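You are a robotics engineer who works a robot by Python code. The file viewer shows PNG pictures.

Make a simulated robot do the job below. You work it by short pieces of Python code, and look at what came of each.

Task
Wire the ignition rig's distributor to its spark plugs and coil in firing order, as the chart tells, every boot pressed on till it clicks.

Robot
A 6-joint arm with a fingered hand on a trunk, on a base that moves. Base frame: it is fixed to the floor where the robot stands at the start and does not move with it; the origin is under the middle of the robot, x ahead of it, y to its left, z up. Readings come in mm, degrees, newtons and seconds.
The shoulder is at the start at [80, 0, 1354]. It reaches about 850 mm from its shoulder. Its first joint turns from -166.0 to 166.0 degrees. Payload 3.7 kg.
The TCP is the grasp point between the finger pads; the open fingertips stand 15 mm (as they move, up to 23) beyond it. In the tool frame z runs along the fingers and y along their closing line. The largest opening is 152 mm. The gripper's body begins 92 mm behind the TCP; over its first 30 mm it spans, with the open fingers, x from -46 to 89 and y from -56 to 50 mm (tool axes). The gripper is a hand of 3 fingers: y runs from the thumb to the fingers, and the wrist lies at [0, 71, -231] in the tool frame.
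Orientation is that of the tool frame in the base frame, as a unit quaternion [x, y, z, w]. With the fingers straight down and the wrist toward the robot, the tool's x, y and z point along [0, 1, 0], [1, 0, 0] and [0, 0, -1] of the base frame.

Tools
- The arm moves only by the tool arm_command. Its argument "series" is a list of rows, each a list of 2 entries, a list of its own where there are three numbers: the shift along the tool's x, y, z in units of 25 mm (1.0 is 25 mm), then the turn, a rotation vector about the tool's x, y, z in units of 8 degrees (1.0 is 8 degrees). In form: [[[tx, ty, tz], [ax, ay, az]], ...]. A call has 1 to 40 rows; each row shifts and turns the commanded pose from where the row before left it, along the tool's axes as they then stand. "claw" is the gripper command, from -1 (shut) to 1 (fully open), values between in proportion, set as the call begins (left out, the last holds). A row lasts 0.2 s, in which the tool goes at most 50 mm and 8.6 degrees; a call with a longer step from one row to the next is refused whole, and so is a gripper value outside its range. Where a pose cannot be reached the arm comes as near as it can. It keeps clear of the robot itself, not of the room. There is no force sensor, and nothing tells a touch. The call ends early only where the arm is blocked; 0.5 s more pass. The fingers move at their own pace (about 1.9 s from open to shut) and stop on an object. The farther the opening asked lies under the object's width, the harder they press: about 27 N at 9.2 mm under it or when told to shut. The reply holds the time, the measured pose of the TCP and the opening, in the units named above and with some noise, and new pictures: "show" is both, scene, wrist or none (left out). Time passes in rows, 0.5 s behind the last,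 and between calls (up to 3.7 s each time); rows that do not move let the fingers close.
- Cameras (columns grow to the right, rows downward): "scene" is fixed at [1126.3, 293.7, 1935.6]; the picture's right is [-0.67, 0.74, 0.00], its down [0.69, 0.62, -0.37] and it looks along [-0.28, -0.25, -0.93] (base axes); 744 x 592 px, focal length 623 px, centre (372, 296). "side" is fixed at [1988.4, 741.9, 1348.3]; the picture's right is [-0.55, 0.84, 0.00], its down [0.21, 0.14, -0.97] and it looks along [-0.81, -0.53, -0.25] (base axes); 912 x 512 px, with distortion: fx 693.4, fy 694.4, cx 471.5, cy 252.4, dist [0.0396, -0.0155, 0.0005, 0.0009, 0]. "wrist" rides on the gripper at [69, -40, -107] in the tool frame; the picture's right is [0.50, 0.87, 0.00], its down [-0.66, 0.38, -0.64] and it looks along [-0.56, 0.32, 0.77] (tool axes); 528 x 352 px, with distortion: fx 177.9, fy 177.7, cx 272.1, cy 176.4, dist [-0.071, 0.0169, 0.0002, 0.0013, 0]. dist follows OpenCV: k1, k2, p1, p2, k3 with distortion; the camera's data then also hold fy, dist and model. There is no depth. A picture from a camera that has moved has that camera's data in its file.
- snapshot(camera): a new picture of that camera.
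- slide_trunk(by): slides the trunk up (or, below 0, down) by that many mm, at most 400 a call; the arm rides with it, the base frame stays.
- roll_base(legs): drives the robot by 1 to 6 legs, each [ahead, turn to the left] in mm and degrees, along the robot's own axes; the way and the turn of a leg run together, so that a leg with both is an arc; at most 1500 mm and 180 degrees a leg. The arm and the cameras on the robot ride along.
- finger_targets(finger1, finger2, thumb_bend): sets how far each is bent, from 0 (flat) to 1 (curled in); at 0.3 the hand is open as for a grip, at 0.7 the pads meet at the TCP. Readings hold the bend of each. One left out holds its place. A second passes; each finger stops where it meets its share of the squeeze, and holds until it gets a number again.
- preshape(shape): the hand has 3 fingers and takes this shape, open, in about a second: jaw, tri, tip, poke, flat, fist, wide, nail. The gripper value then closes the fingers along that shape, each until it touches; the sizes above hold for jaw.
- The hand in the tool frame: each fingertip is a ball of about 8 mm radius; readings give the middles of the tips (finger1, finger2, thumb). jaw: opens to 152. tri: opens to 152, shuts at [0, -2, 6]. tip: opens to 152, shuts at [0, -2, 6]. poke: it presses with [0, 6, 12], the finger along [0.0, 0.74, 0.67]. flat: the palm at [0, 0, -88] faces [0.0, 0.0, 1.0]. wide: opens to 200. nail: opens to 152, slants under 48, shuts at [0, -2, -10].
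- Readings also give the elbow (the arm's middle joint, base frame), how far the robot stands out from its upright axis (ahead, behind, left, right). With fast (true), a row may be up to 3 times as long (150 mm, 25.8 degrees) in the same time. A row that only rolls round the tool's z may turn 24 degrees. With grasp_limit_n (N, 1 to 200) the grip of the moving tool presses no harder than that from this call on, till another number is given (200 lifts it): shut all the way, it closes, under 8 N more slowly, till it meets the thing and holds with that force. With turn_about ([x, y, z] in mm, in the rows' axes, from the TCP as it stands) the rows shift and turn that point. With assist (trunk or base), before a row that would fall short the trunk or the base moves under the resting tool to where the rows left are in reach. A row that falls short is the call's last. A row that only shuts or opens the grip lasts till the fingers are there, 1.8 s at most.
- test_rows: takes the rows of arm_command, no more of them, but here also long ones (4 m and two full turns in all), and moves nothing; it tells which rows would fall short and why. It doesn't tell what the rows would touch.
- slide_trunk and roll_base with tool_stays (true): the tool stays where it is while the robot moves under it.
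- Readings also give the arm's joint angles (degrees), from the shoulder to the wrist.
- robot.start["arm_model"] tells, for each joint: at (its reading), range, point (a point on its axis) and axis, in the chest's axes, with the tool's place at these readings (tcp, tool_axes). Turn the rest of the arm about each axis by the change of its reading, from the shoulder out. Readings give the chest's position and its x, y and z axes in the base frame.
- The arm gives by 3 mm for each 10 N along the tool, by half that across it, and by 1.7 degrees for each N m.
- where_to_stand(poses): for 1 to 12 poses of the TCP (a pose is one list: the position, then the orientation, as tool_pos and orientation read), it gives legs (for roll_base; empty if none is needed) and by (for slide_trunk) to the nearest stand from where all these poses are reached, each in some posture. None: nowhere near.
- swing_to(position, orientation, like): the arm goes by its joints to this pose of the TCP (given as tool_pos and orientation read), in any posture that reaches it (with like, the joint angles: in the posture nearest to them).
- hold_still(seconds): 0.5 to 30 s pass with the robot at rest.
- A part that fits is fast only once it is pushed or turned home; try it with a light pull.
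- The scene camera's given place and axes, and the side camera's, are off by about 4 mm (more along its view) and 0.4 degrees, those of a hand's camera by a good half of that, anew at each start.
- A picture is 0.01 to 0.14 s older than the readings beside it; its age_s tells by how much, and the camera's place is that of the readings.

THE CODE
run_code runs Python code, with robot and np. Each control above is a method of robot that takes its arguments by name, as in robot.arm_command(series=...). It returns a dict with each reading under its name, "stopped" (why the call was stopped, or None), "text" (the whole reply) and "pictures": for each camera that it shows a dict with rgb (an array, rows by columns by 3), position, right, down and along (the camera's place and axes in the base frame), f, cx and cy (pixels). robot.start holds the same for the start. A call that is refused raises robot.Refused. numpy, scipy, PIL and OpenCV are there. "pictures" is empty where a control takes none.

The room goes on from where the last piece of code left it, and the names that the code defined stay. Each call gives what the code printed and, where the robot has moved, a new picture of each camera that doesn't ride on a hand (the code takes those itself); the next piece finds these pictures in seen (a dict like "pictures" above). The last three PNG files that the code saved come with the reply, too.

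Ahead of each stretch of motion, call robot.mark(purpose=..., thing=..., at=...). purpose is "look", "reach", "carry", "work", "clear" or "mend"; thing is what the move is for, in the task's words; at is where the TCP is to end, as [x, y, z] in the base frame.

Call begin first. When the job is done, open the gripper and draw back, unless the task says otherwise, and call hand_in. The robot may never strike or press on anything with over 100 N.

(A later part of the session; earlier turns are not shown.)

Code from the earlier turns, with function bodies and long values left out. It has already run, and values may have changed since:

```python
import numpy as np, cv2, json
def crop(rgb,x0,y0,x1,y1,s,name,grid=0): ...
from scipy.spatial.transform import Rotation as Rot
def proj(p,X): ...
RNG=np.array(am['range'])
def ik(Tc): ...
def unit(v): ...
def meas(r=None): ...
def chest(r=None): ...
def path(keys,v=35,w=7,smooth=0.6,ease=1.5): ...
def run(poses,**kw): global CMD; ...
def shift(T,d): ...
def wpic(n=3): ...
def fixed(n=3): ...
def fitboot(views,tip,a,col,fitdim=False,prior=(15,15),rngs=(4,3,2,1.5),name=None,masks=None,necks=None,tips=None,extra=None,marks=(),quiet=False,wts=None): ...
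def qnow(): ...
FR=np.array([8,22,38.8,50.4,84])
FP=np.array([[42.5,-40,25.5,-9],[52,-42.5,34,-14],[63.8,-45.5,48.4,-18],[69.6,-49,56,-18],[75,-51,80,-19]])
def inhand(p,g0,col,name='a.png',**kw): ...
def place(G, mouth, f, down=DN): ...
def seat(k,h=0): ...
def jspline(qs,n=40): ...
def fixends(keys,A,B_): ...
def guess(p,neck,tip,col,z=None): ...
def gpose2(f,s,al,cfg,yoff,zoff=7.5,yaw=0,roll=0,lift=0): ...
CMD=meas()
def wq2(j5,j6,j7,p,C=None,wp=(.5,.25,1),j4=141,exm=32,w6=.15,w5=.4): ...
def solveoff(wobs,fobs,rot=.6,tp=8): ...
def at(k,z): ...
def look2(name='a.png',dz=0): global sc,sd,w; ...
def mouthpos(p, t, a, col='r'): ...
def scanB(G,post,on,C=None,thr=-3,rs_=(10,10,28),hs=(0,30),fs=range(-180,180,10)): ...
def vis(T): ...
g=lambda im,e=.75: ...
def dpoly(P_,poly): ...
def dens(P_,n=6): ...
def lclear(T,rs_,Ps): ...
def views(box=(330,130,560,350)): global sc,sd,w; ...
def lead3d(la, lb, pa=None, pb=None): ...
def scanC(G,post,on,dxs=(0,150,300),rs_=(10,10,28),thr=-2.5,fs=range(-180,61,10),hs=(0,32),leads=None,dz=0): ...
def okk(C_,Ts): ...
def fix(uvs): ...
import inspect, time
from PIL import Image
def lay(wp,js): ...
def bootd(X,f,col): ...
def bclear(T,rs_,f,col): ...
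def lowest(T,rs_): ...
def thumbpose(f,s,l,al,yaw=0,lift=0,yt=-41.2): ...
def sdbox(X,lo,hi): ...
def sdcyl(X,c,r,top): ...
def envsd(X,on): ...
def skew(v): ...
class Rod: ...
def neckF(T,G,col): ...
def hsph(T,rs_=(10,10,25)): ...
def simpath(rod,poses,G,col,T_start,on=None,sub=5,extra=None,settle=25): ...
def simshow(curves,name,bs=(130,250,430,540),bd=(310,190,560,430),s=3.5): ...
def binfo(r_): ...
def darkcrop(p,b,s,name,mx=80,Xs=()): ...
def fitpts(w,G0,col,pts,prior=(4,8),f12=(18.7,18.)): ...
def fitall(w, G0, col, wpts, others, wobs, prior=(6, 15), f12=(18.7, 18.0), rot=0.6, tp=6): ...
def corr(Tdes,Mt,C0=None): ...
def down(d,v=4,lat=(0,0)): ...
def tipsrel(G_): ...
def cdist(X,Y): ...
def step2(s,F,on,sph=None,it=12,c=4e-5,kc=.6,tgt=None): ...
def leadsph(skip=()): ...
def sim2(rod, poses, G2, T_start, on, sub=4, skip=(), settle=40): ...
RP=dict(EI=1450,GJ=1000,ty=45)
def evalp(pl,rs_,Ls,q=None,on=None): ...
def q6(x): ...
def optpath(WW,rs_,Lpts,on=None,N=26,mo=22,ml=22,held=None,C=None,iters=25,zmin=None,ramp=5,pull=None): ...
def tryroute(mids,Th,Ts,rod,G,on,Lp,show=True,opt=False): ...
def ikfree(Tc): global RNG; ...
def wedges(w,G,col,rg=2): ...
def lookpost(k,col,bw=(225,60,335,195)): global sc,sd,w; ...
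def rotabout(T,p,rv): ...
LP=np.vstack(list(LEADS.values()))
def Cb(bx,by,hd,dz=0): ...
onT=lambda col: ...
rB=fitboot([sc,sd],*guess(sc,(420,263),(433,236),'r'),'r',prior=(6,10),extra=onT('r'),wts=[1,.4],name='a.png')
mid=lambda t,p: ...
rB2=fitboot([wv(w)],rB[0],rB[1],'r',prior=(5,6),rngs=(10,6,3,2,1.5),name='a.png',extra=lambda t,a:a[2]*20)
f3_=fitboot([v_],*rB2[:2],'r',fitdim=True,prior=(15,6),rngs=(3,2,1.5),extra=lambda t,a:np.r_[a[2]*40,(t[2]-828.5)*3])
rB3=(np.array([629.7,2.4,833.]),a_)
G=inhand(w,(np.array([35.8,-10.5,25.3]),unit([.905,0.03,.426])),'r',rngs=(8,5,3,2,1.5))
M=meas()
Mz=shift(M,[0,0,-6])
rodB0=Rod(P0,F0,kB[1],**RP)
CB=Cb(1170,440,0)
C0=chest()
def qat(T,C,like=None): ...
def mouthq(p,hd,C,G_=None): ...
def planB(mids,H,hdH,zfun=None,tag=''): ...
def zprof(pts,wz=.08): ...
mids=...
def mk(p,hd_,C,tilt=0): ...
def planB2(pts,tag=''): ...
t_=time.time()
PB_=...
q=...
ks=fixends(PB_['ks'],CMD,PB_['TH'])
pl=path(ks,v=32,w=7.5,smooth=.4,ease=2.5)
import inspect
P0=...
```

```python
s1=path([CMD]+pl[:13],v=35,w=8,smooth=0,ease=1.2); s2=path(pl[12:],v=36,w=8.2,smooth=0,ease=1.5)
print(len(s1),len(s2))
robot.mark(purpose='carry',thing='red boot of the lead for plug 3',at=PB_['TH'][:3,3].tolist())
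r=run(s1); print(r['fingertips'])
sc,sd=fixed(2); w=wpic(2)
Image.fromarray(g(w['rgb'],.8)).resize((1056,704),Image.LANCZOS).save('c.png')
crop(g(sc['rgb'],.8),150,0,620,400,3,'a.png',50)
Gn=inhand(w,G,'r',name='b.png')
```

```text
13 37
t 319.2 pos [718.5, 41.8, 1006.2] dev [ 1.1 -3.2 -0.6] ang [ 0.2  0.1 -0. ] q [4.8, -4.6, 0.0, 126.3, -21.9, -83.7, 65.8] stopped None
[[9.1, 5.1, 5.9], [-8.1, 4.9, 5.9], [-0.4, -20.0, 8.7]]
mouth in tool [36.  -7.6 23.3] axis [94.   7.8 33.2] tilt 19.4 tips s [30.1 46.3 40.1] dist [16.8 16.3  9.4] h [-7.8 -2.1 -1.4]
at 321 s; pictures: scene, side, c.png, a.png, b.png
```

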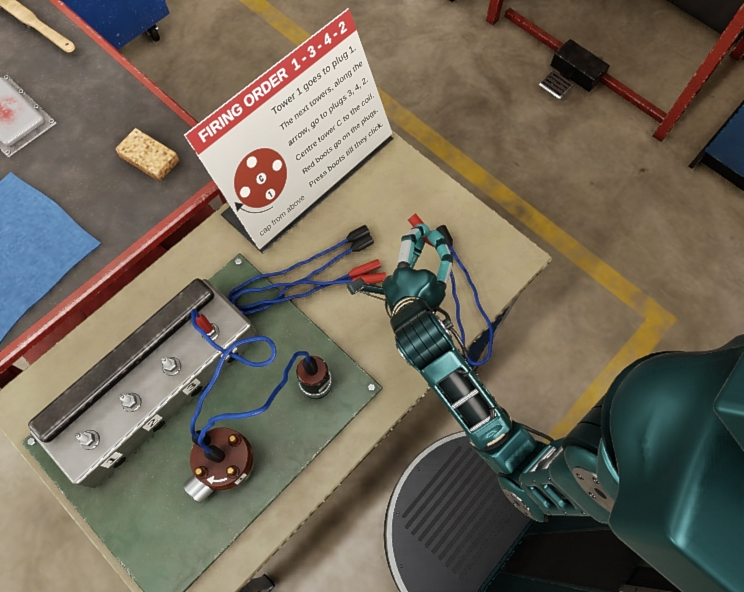

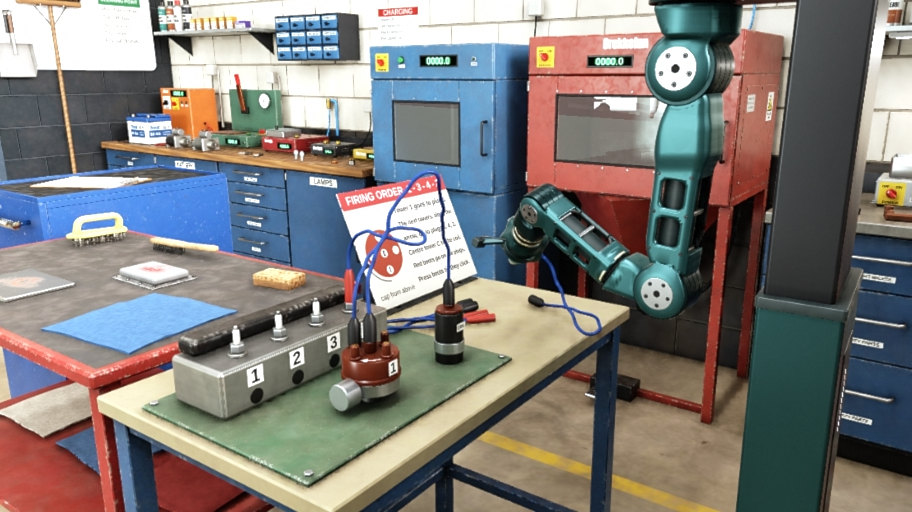

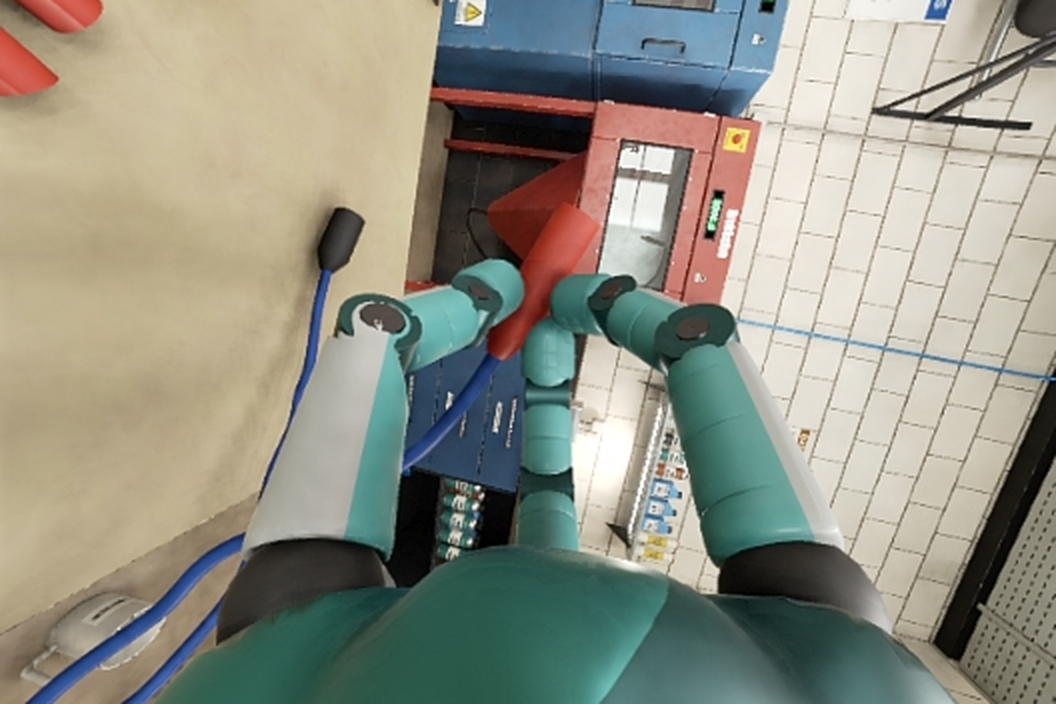

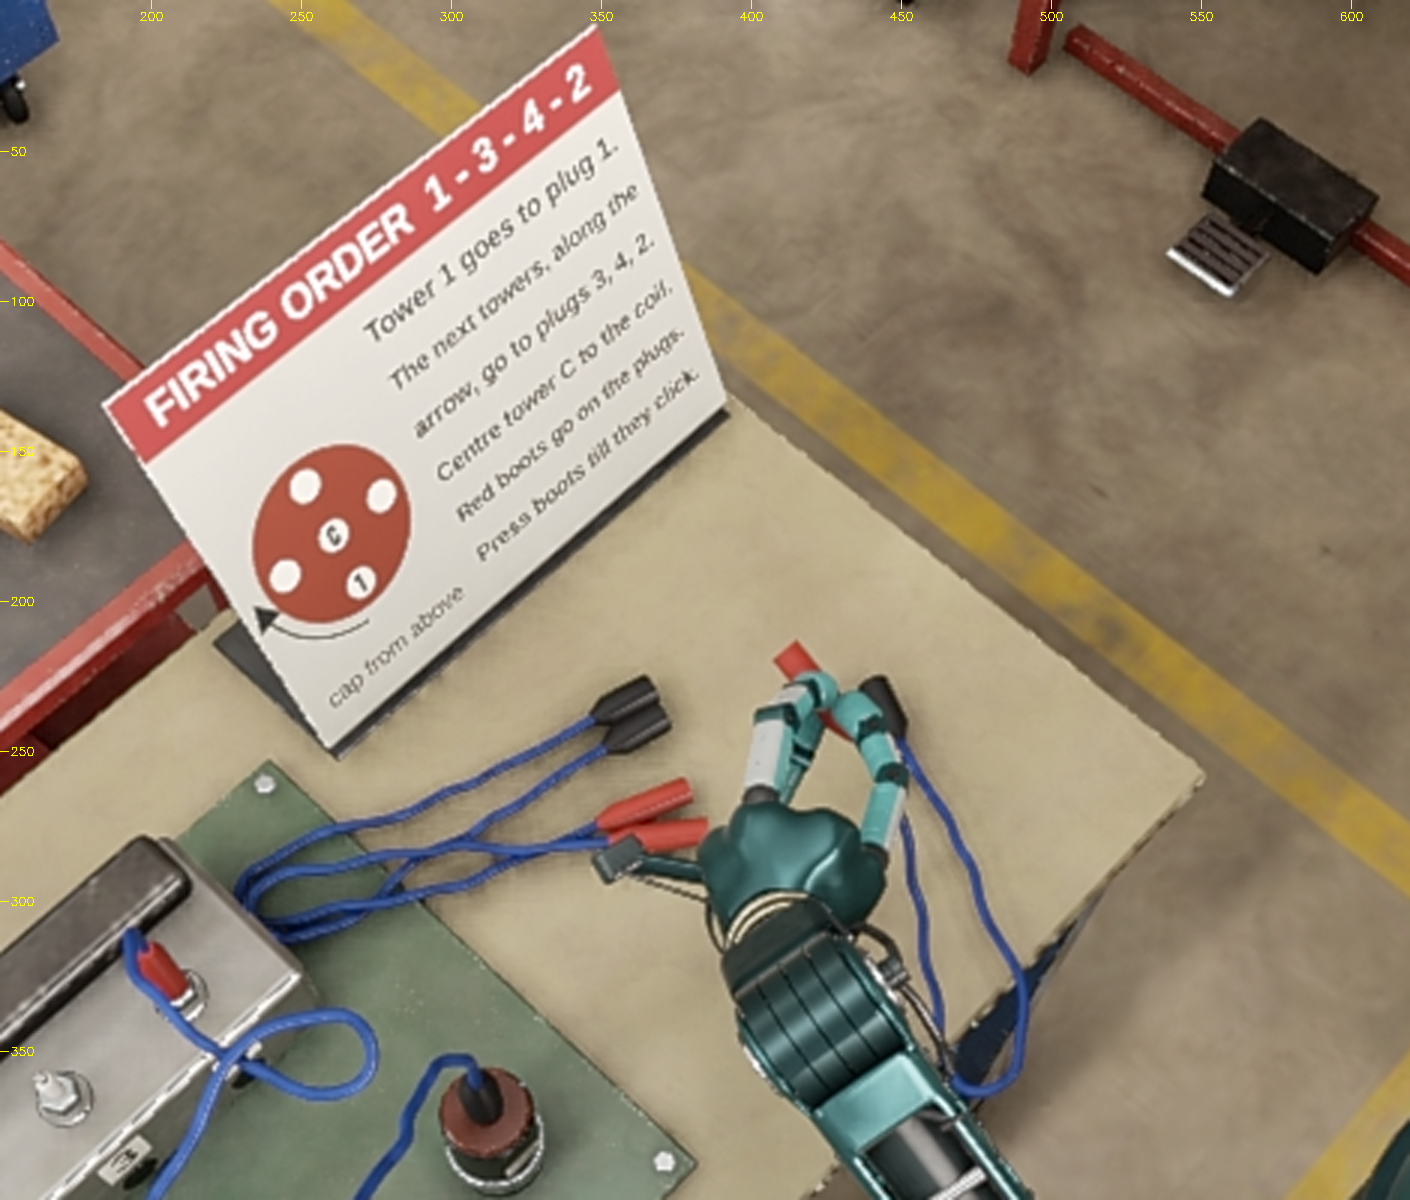

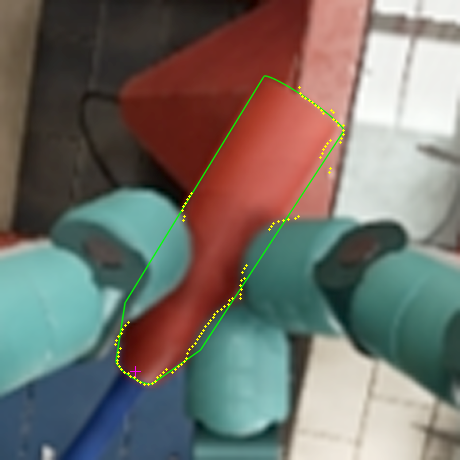

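```python
ra1,oa1=simpath(rodB0,s1,G,'r',Mz,sub=5,settle=20)
ra2,oa2=simpath(ra1,s2,G,'r',s1[-1],sub=6,settle=30); print(binfo(ra2))
print([x[-1].round().astype(int).tolist() for x in oa2])
ims=[]
for p,b in ((sc,(330,150,560,400)),(sd,(440,170,670,420))):
    im=cv2.resize(np.ascontiguousarray(p['rgb'][b[1]:b[3],b[0]:b[2]]),None,fx=4,fy=4,interpolation=cv2.INTER_CUBIC)
    uv=np.array([proj(p,x) for x in oa1[-1]]); cv2.polylines(im,[((uv-b[:2]+.5)*4).astype(np.int32)],False,(255,255,0),1); ims.append(im)
Image.fromarray(np.hstack(ims)).save('a.png')
```

```text
mouth [1337.   78.  834.] az 329 el -81
[[610, 19, 829], [609, 18, 829], [609, 18, 829], [608, 17, 829], [608, 16, 829], [608, 15, 829], [608, 14, 829], [607, 14, 829], [607, 13, 829], [607, 12, 829], [607, 12, 829], [607, 11, 829], [607, 11, 829], [606, 11, 829], [606, 12, 829], [605, 13, 829], [605, 16, 829], [615, 22, 829], [647, 30, 829], [688, 37, 829], [732, 49, 829], [765, 60, 829], [807, 75, 829], [852, 99, 829], [905, 119, 829], [951, 133, 837], [1078, 151, 832], [1190, 141, 869], [1210, 133, 911], [1260, 130, 903], [1317, 134, 901], [1334, 116, 890], [1338, 95, 864], [1336, 80, 837], [1336, 79, 837], [1336, 79, 837], [1337, 78, 837], [1337, 78, 837]]
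at 321 s; pictures: a.png
```

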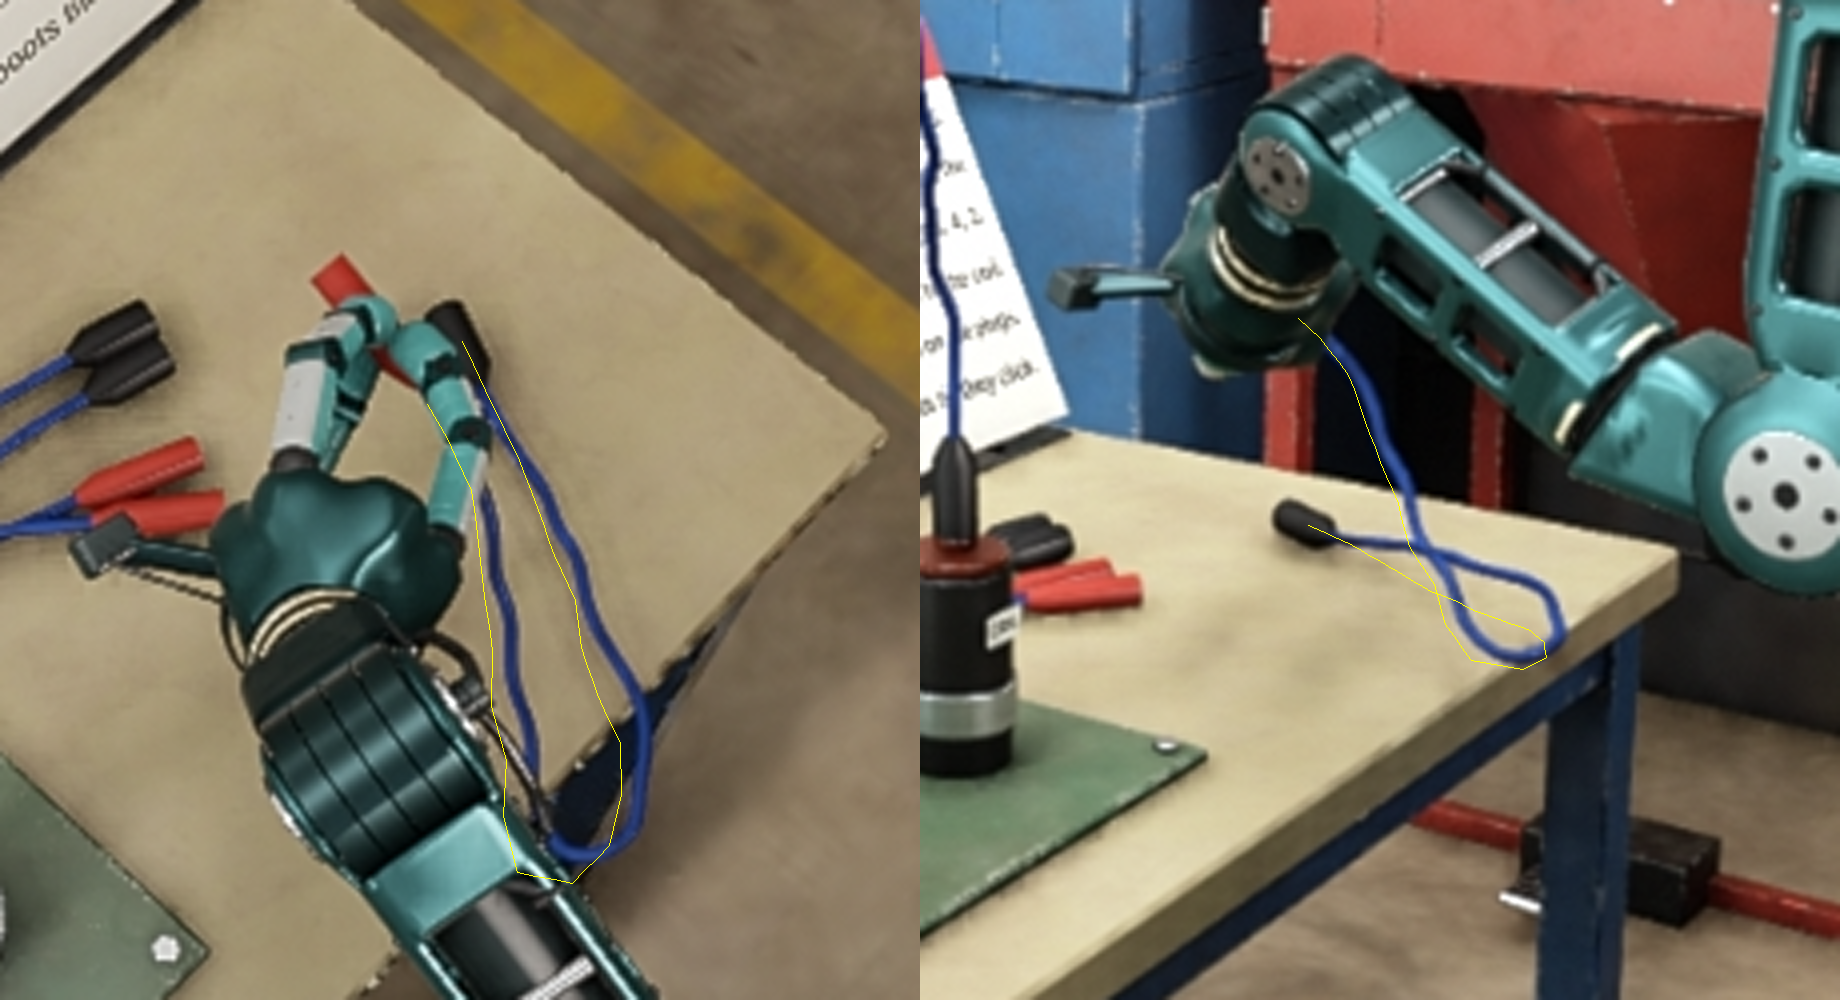

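```python
r=run(s2); print(r['fingertips'])
sc,sd=fixed(2); w=wpic(2)
Image.fromarray(g(w['rgb'],.8)).resize((1056,704),Image.LANCZOS).save('c.png')
crop(g(sc['rgb'],.8),0,280,400,592,4,'a.png',50)
crop(g(sd['rgb'],.8),130,150,530,480,4,'b.png',50)
```

```text
t 331.4 pos [1360.8, -36.8, 1078.5] dev [ 1.3 -4.1  1.3] ang [-0.2 -0.2 -0.1] q [-62.7, 44.7, 0.0, 60.8, -74.7, -95.3, -34.8] stopped None
[[8.0, 4.2, 7.4], [-7.5, 5.5, 7.1], [-0.3, -5.8, 3.9]]
at 331 s; pictures: scene, side, c.png, a.png, b.png
```

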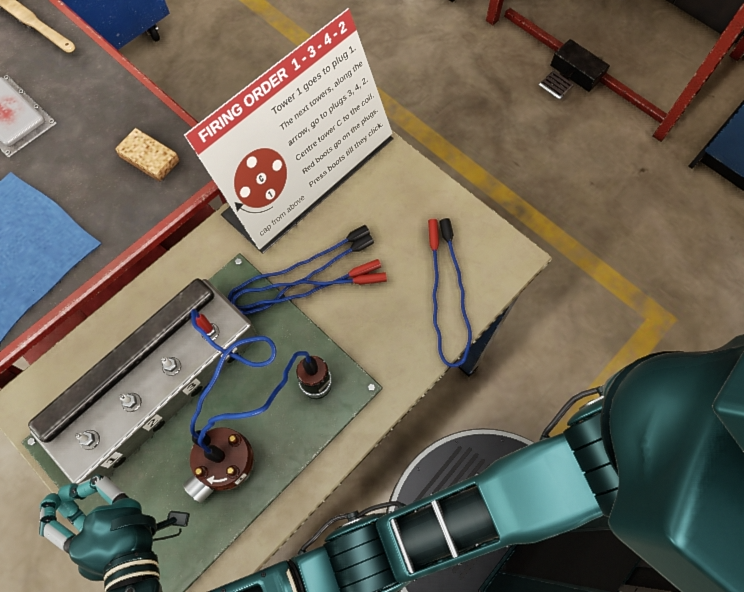

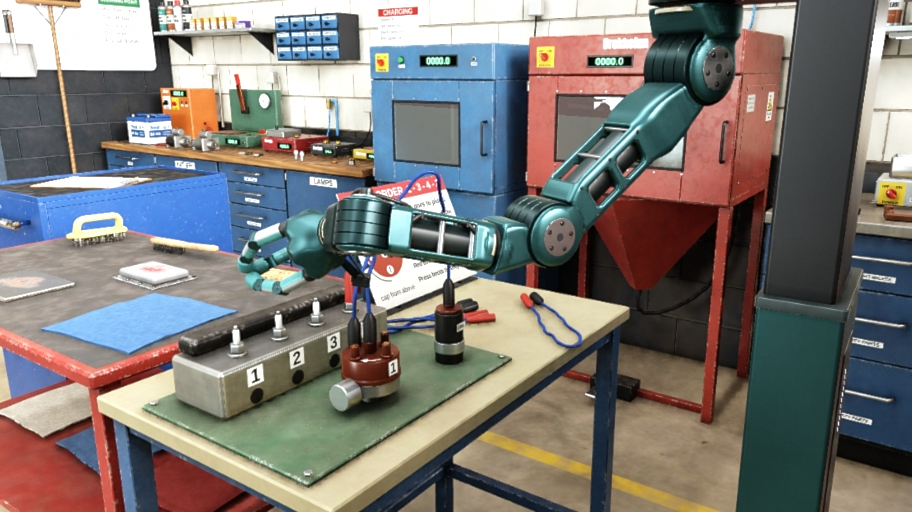

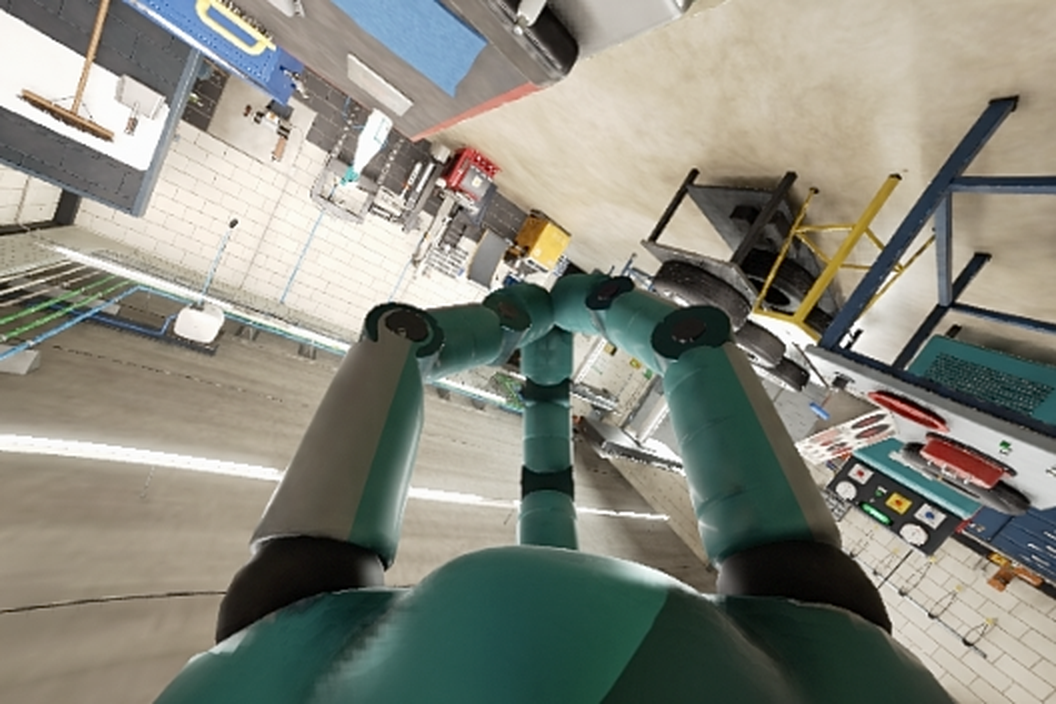

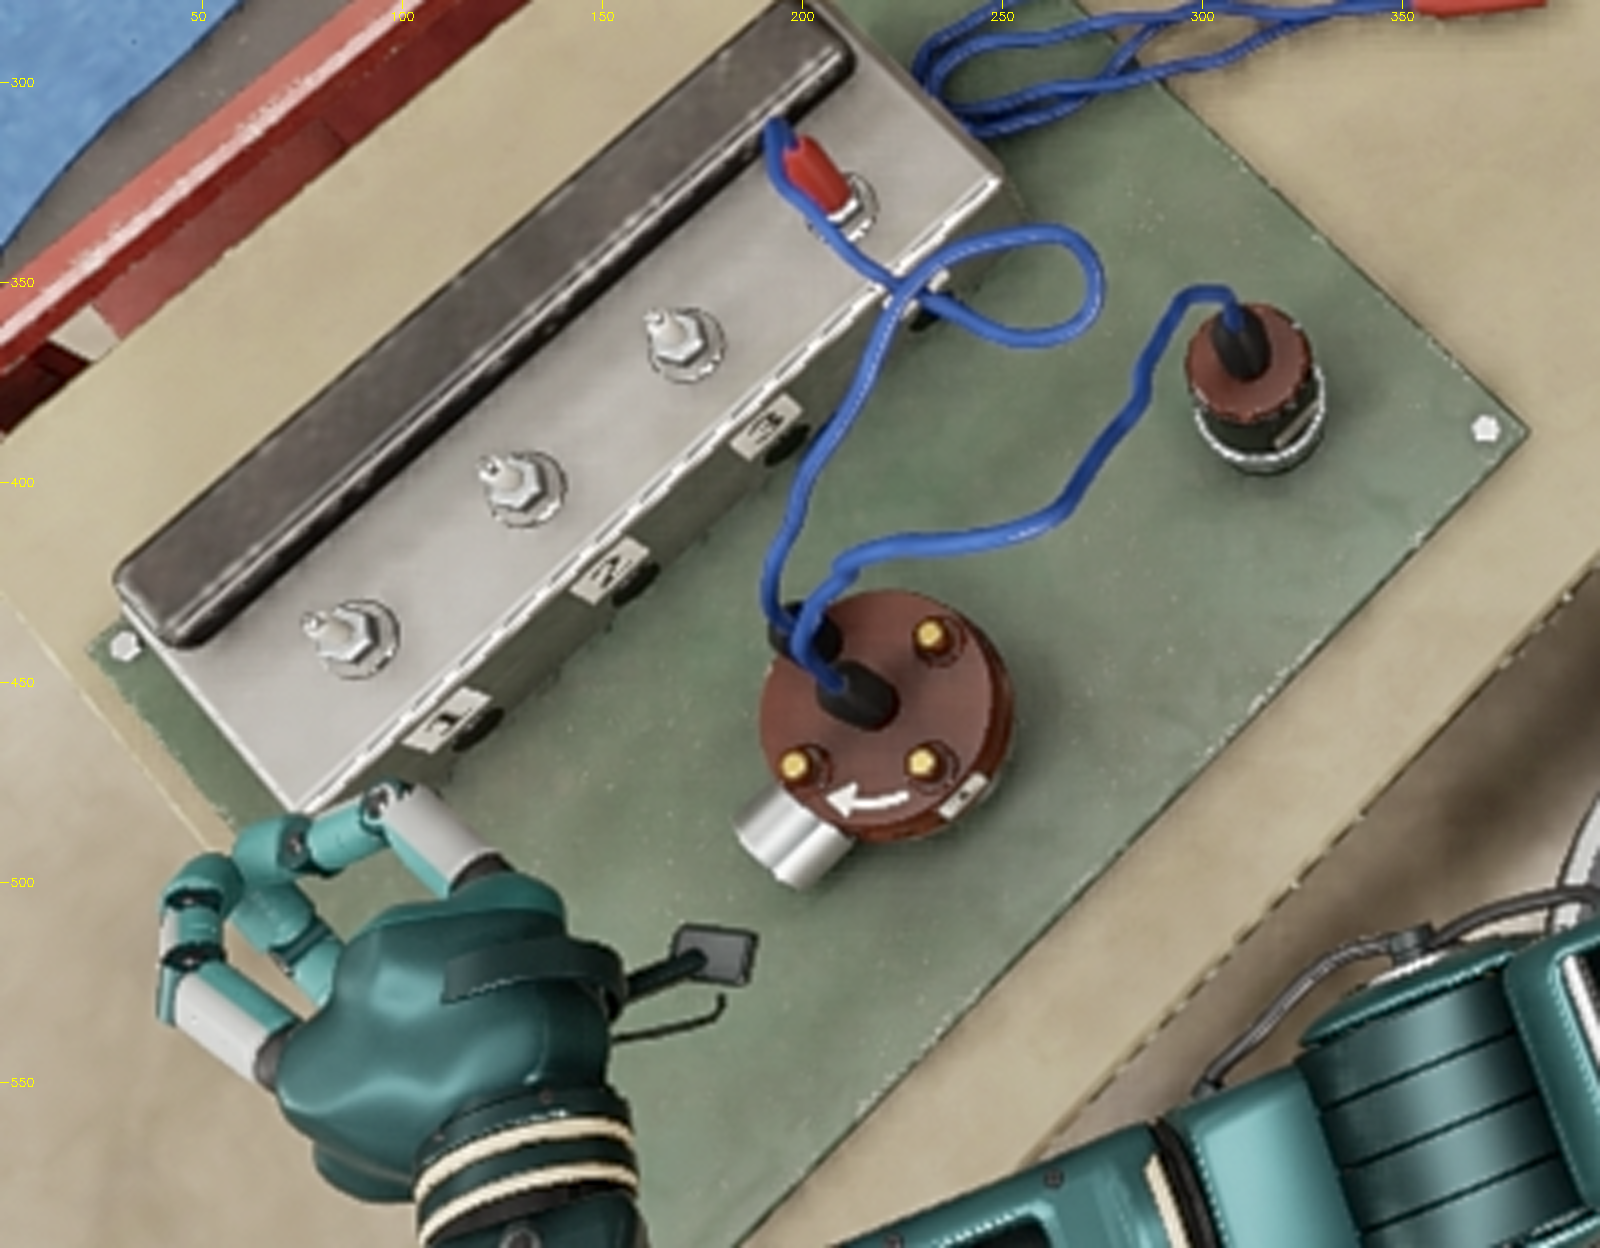

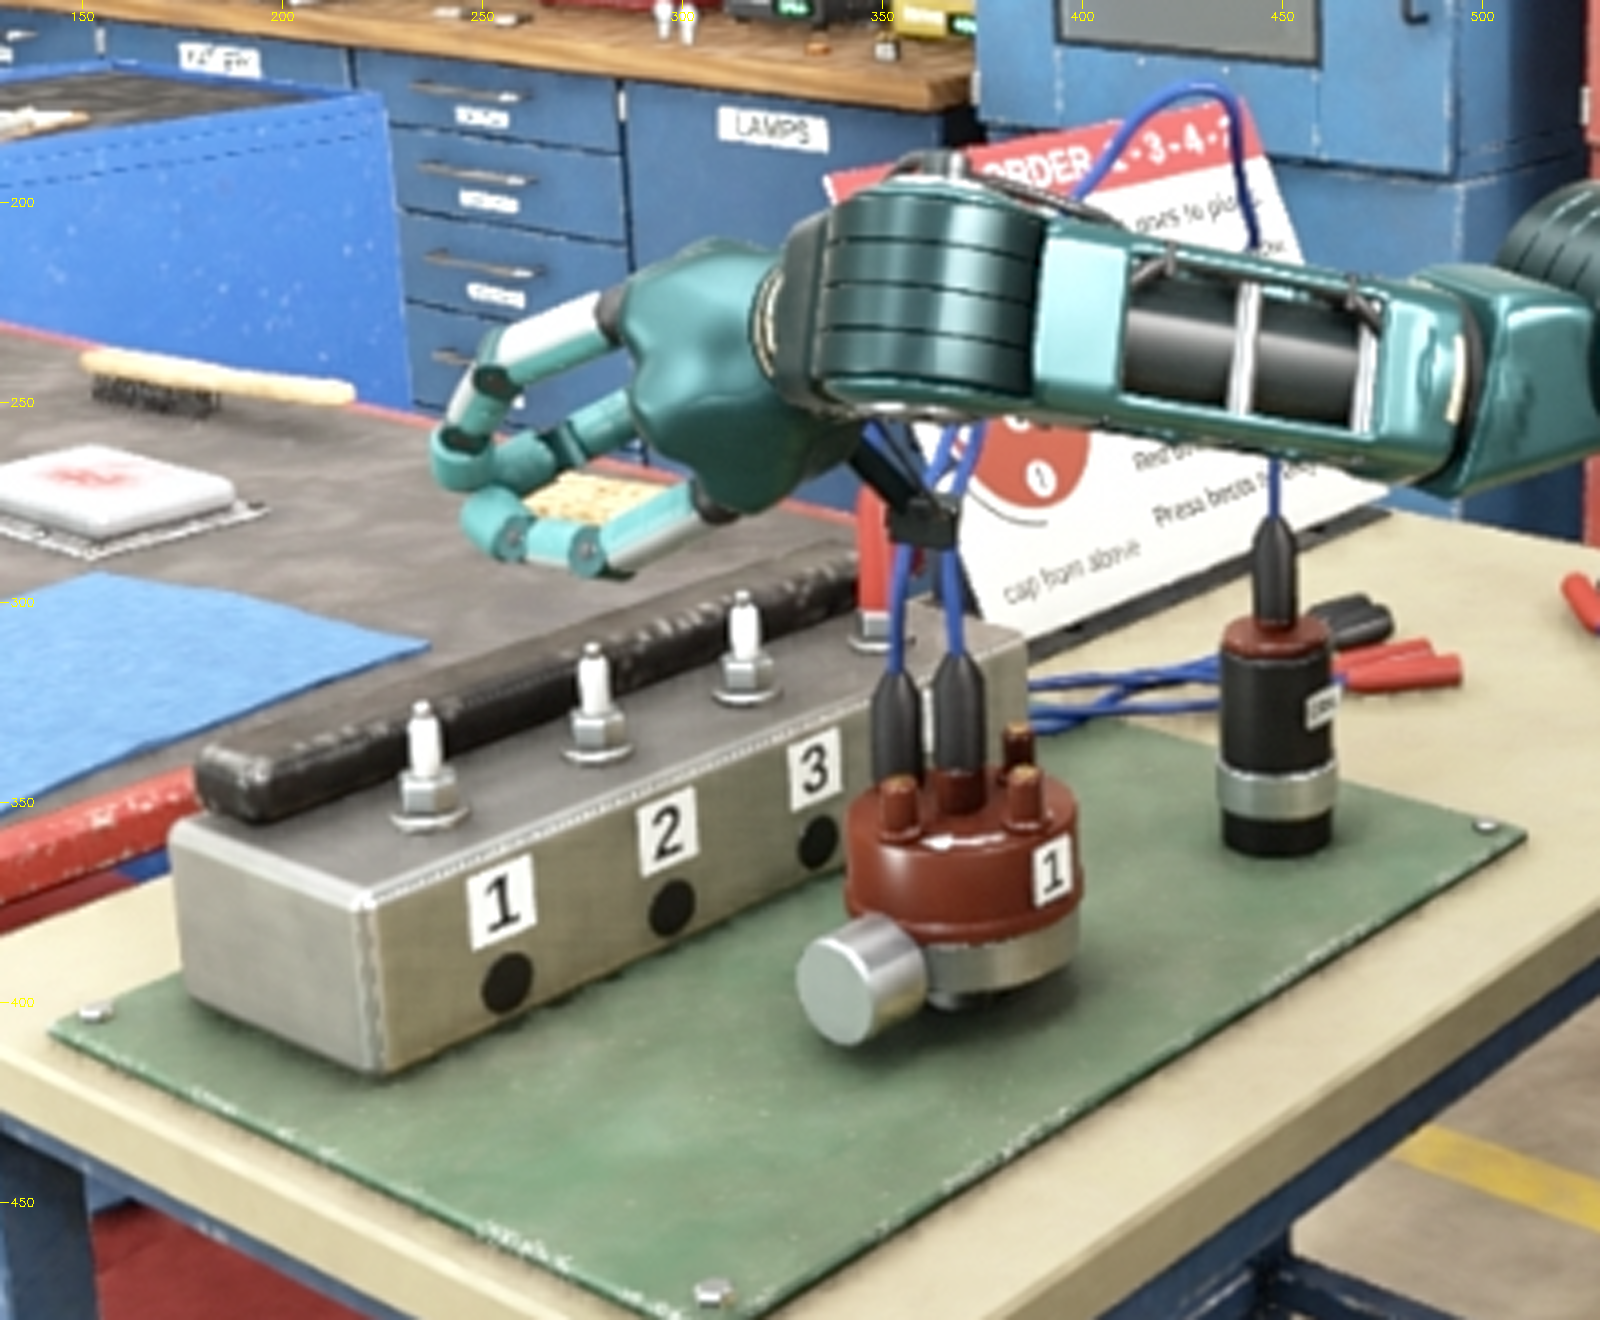

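```python
sc,sd=fixed(6)
crop(g(sc['rgb'],.8),405,200,485,280,12,'a.png',10)
crop(g(sd['rgb'],.8),505,280,595,355,12,'b.png',10)
print(FR,FP)
```

```text
[ 8.  22.  38.8 50.4 84. ] [[ 42.5 -40.   25.5  -9. ]
 [ 52.  -42.5  34.  -14. ]
 [ 63.8 -45.5  48.4 -18. ]
 [ 69.6 -49.   56.  -18. ]
 [ 75.  -51.   80.  -19. ]]
at 331 s; pictures: a.png, b.png
```

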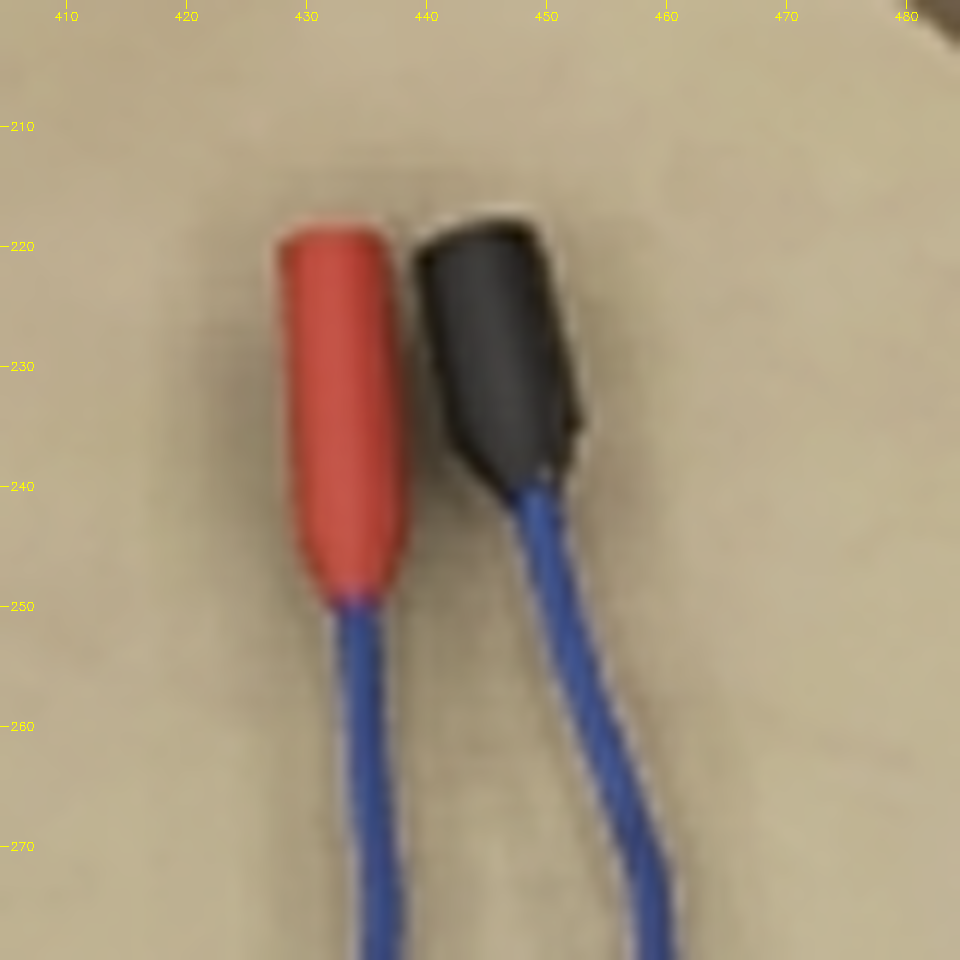

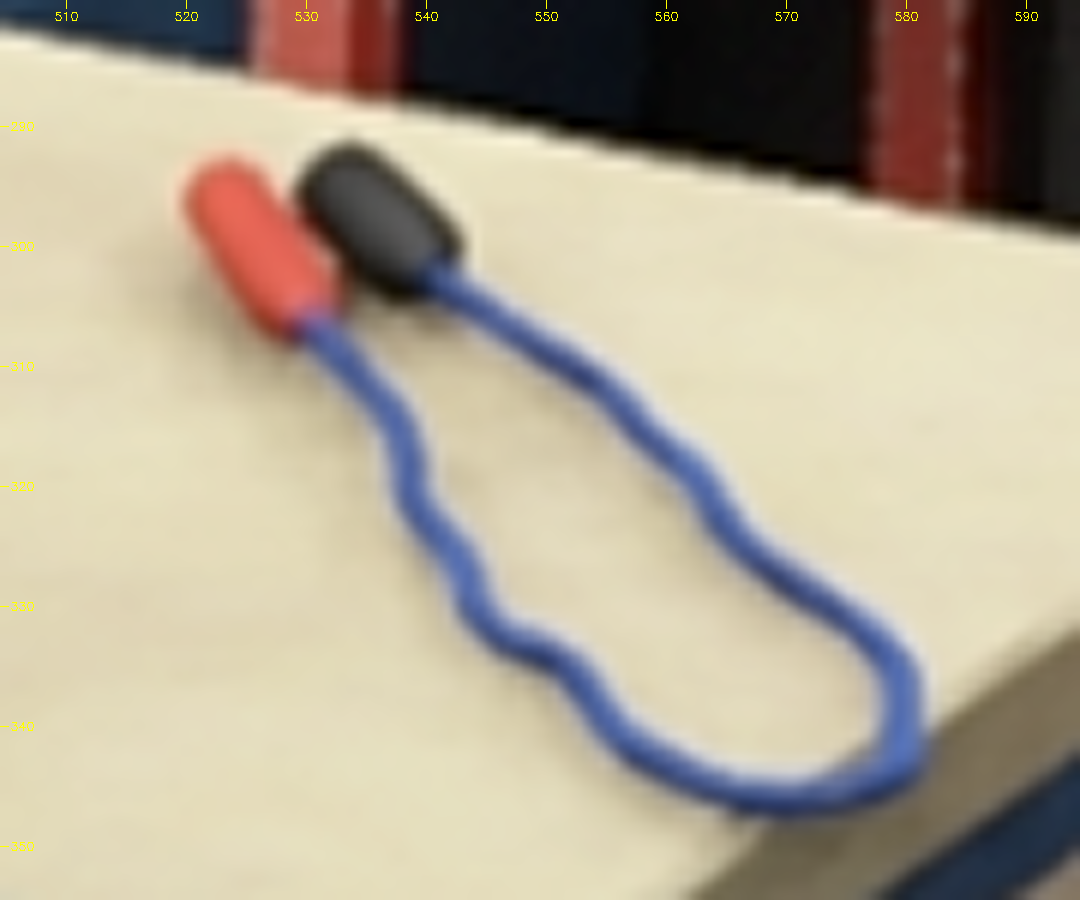

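```python
gr=guess(sc,(434.3,249.5),(432.3,219),'r'); gk=guess(sc,(449.2,240),(444,219),'k')
rB4=fitboot([sc,sd],*gr,'r',name='a.png',necks={0:(434.3,249.8),1:(530.3,306.3)})
kB4=fitboot([sc,sd],*gk,'k',name='b.png',necks={0:(449.2,240),1:(540.5,302.3)})
print(rB4[0]-rB4[1]*62,kB4[0]-kB4[1]*46)
print('old',rB,rB2,rB3,f3_)
lf=np.cross(rB4[1],[0,0,1.])
for s_ in (0,17,34,46): 
    X=kB4[0]-kB4[1]*s_-rB4[0]; print(s_,'along',-X@rB4[1],'lat',X@lf)
print(RP); print(mids)
```

```text
tip [604.2 -19.3 832.2] az 223.3 el 4.2 a [-72.6 -68.4   7.4] [(75, 0.27), (43, 0.19)]
tip [587.2  -1.9 830.9] az 231.0 el 1.6 a [-63.  -77.6   2.8] [(62, 0.11), (43, 0.18)]
[649.2  23.1 827.7] [616.2  33.8 829.6]
old (array([630. ,   3.3, 827.4]), array([-1. , -0.3, -0. ]), array([ 9. , 50.5, 62. ,  4.5])) (array([630.1,   2.2, 834.5]), array([-1. , -0.3, -0. ]), array([ 9. , 50.5, 62. ,  4.5])) (array([629.7,   2.4, 833. ]), array([-1. , -0.3,  0. ])) (array([628.8,   2.8, 828.6]), array([-1. , -0.3, -0. ]), array([ 9.2, 52.7, 64.7,  4.3]))
0 along -0.2945550267998442 lat 24.249919131003878
17 along 16.537230679106752 lat 26.504903424478456
34 along 33.369016385013424 lat 28.759887717952957
46 along 45.25027688330044 lat 30.351641336876177
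{'EI': 1450, 'GJ': 1000, 'ty': 45}
[((15, -70, 120), (675, 30, 920)), ((0, -95, 70), (760, 60, 1030)), ((-40, -105, 0), (920, 100, 1040)), ((-75, -105, -40), (1080, 130, 1020)), ((-83, -108, -55), (1250, 120, 1100)), ((-80, -105, -55), (1380, 70, 1130))]
at 331 s; pictures: a.png, b.png
```

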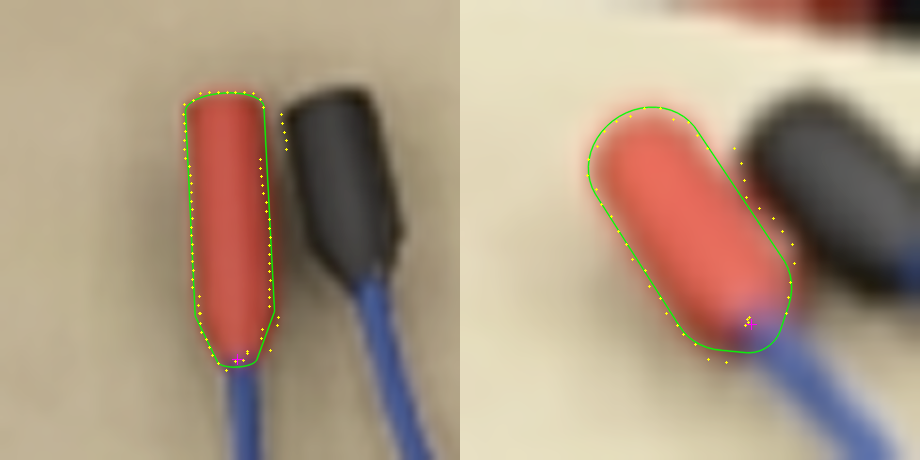

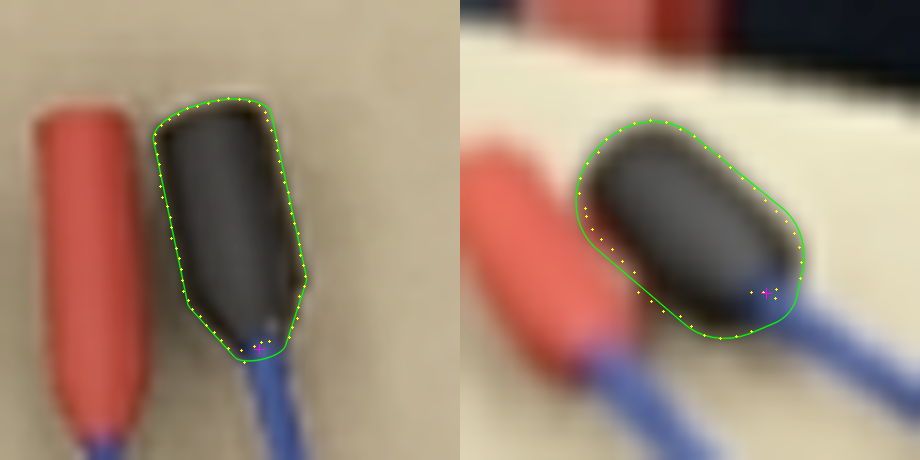

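```python
print(RNG)
rF=(np.array([604.2,-19.3,827.]),unit([-72.6,-68.4,0]))
TL=gpose2(rF,60,26,'B',-12.5,lift=0); TG=gpose2(rF,39,26,'B',-13,lift=0); TP=shift(TL,[0,0,55])
for T in (TP,TL,TG): print(T[:3,3],ik(np.linalg.inv(chest())@T), bclear(T,(9,9,40),kB4,'k'),bclear(T,(9,9,40),rF,'r'),lowest(T,(9,9,40)))
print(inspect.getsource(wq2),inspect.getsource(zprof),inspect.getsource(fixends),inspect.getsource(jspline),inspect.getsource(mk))
```

```text
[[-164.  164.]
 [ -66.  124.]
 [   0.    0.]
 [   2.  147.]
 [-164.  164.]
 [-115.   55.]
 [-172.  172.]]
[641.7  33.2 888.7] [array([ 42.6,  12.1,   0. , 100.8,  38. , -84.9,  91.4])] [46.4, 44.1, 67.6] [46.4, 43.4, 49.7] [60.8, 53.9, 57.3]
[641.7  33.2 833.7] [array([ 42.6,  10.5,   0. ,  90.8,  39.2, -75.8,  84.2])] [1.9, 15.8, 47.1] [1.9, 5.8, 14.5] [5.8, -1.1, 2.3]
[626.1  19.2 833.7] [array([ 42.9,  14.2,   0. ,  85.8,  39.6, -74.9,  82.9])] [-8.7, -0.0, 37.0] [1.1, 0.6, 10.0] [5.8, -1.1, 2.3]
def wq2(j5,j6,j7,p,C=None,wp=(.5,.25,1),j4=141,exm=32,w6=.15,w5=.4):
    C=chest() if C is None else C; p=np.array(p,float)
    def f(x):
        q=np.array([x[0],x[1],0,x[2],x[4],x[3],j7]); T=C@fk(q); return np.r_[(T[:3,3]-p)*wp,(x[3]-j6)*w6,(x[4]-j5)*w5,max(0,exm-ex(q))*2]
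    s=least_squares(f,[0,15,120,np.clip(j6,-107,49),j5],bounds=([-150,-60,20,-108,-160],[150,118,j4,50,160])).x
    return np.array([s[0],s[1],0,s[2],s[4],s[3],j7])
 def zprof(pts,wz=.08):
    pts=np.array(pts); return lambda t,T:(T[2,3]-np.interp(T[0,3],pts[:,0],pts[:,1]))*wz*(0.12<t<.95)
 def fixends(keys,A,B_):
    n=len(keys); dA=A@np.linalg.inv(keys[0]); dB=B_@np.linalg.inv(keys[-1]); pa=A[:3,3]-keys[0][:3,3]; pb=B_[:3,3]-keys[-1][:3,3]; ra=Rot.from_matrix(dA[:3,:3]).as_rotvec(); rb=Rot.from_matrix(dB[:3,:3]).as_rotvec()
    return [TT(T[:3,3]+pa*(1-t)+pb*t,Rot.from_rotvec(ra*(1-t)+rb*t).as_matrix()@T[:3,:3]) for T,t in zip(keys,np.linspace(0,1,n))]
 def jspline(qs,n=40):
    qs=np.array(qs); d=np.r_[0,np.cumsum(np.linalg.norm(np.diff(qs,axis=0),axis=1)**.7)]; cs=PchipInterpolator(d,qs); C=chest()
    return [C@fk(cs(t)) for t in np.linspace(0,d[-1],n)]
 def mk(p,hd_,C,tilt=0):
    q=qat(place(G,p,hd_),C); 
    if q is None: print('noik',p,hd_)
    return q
at 331 s; pictures: none, as the robot has not moved
```

```python
M=meas(); TP=shift(TL,[0,0,55])
W_=[qnow(),wq2(-70,-100,-20,(1290,140,1030)),wq2(-30,-95,20,(1000,165,990)),wq2(15,-90,65,(760,110,960)),qat(TP,C0)]
kb_,Zb=optpath(W_,(9,9,40),LP,N=16,ml=28,mo=28,ramp=10,iters=15)
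kb_=fixends(kb_,CMD,TP); pb_=path(kb_,v=42,w=8,smooth=.3)
evalp(pb_,(9,9,40),{'LP':LP}); print([T[:3,3].round().astype(int).tolist() for T in pb_[::2]])
```

```text
rows 32 maxstep 7.6 minmarg 5.7 end [ 42.6  12.1   0.  100.8  38.  -84.9  91.4]
clear [97, 95, 78, 59, 44, 36, 30, 24, 32, 44, 61, 77, 67, 47, 31, 25, 25, 31, 41, 52, 57, 43, 44, 61, 71, 67, 65, 62, 60, 58, 55, 53] (24.8, 'C', 'th')
LP [86, 77, 58, 41, 31, 30, 27, 23, 27, 38, 59, 73, 64, 48, 39, 35, 33, 39, 50, 64, 54, 41, 42, 60, 88, 99, 99, 99, 99, 99, 99, 99]
ex 34
[[1356, -29, 1075], [1333, -6, 1064], [1303, 20, 1051], [1264, 48, 1038], [1210, 72, 1023], [1147, 86, 1007], [1084, 93, 992], [1027, 95, 979], [976, 93, 967], [929, 87, 955], [883, 80, 944], [837, 71, 932], [791, 61, 920], [743, 51, 909], [694, 41, 899], [649, 34, 890]]
at 331 s; pictures: none, as the robot has not moved
```

```python
robot.mark(purpose='mend',thing='red boot of the lead for plug 3 (slipped from the grip)',at=TG[:3,3].tolist())
r=robot.finger_targets(finger1=.70,finger2=.70,thumb_bend=.56); LAST=r; print(r['fingertips'])
r=run(pb_); print(r['fingertips'])
w=wpic(4); sc,sd=fixed(2)
fw=fitboot([w],*rF,'r',name='a.png'); fk_=fitboot([w],kB4[0],kB4[1],'k',name='b.png')
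Image.fromarray(g(w['rgb'],.8)).resize((1320,880),Image.LANCZOS).save('c.png')
```

```text
[[8.0, 4.2, 7.4], [-7.6, 4.1, 7.5], [0.1, -33.1, 5.7]]
t 339.4 pos [642.9, 30.2, 888.5] dev [ 1.2 -3.  -0.2] ang [ 0.  -0.  -0.4] q [42.0, 12.0, 0.0, 100.9, 37.5, -84.4, 92.2] stopped None
[[8.0, 4.2, 7.4], [-7.6, 4.1, 7.5], [0.7, -34.5, 5.7]]
tip [602.5 -21.7 836.5] az 223.4 el 2.9 a [-72.5 -68.6   5. ] [(161, 0.22)]
tip [585.   -3.9 832.9] az 231.4 el 3.1 a [-62.3 -78.    5.4] [(102, 0.09)]
at 339 s; pictures: scene, side, a.png, b.png, c.png
```

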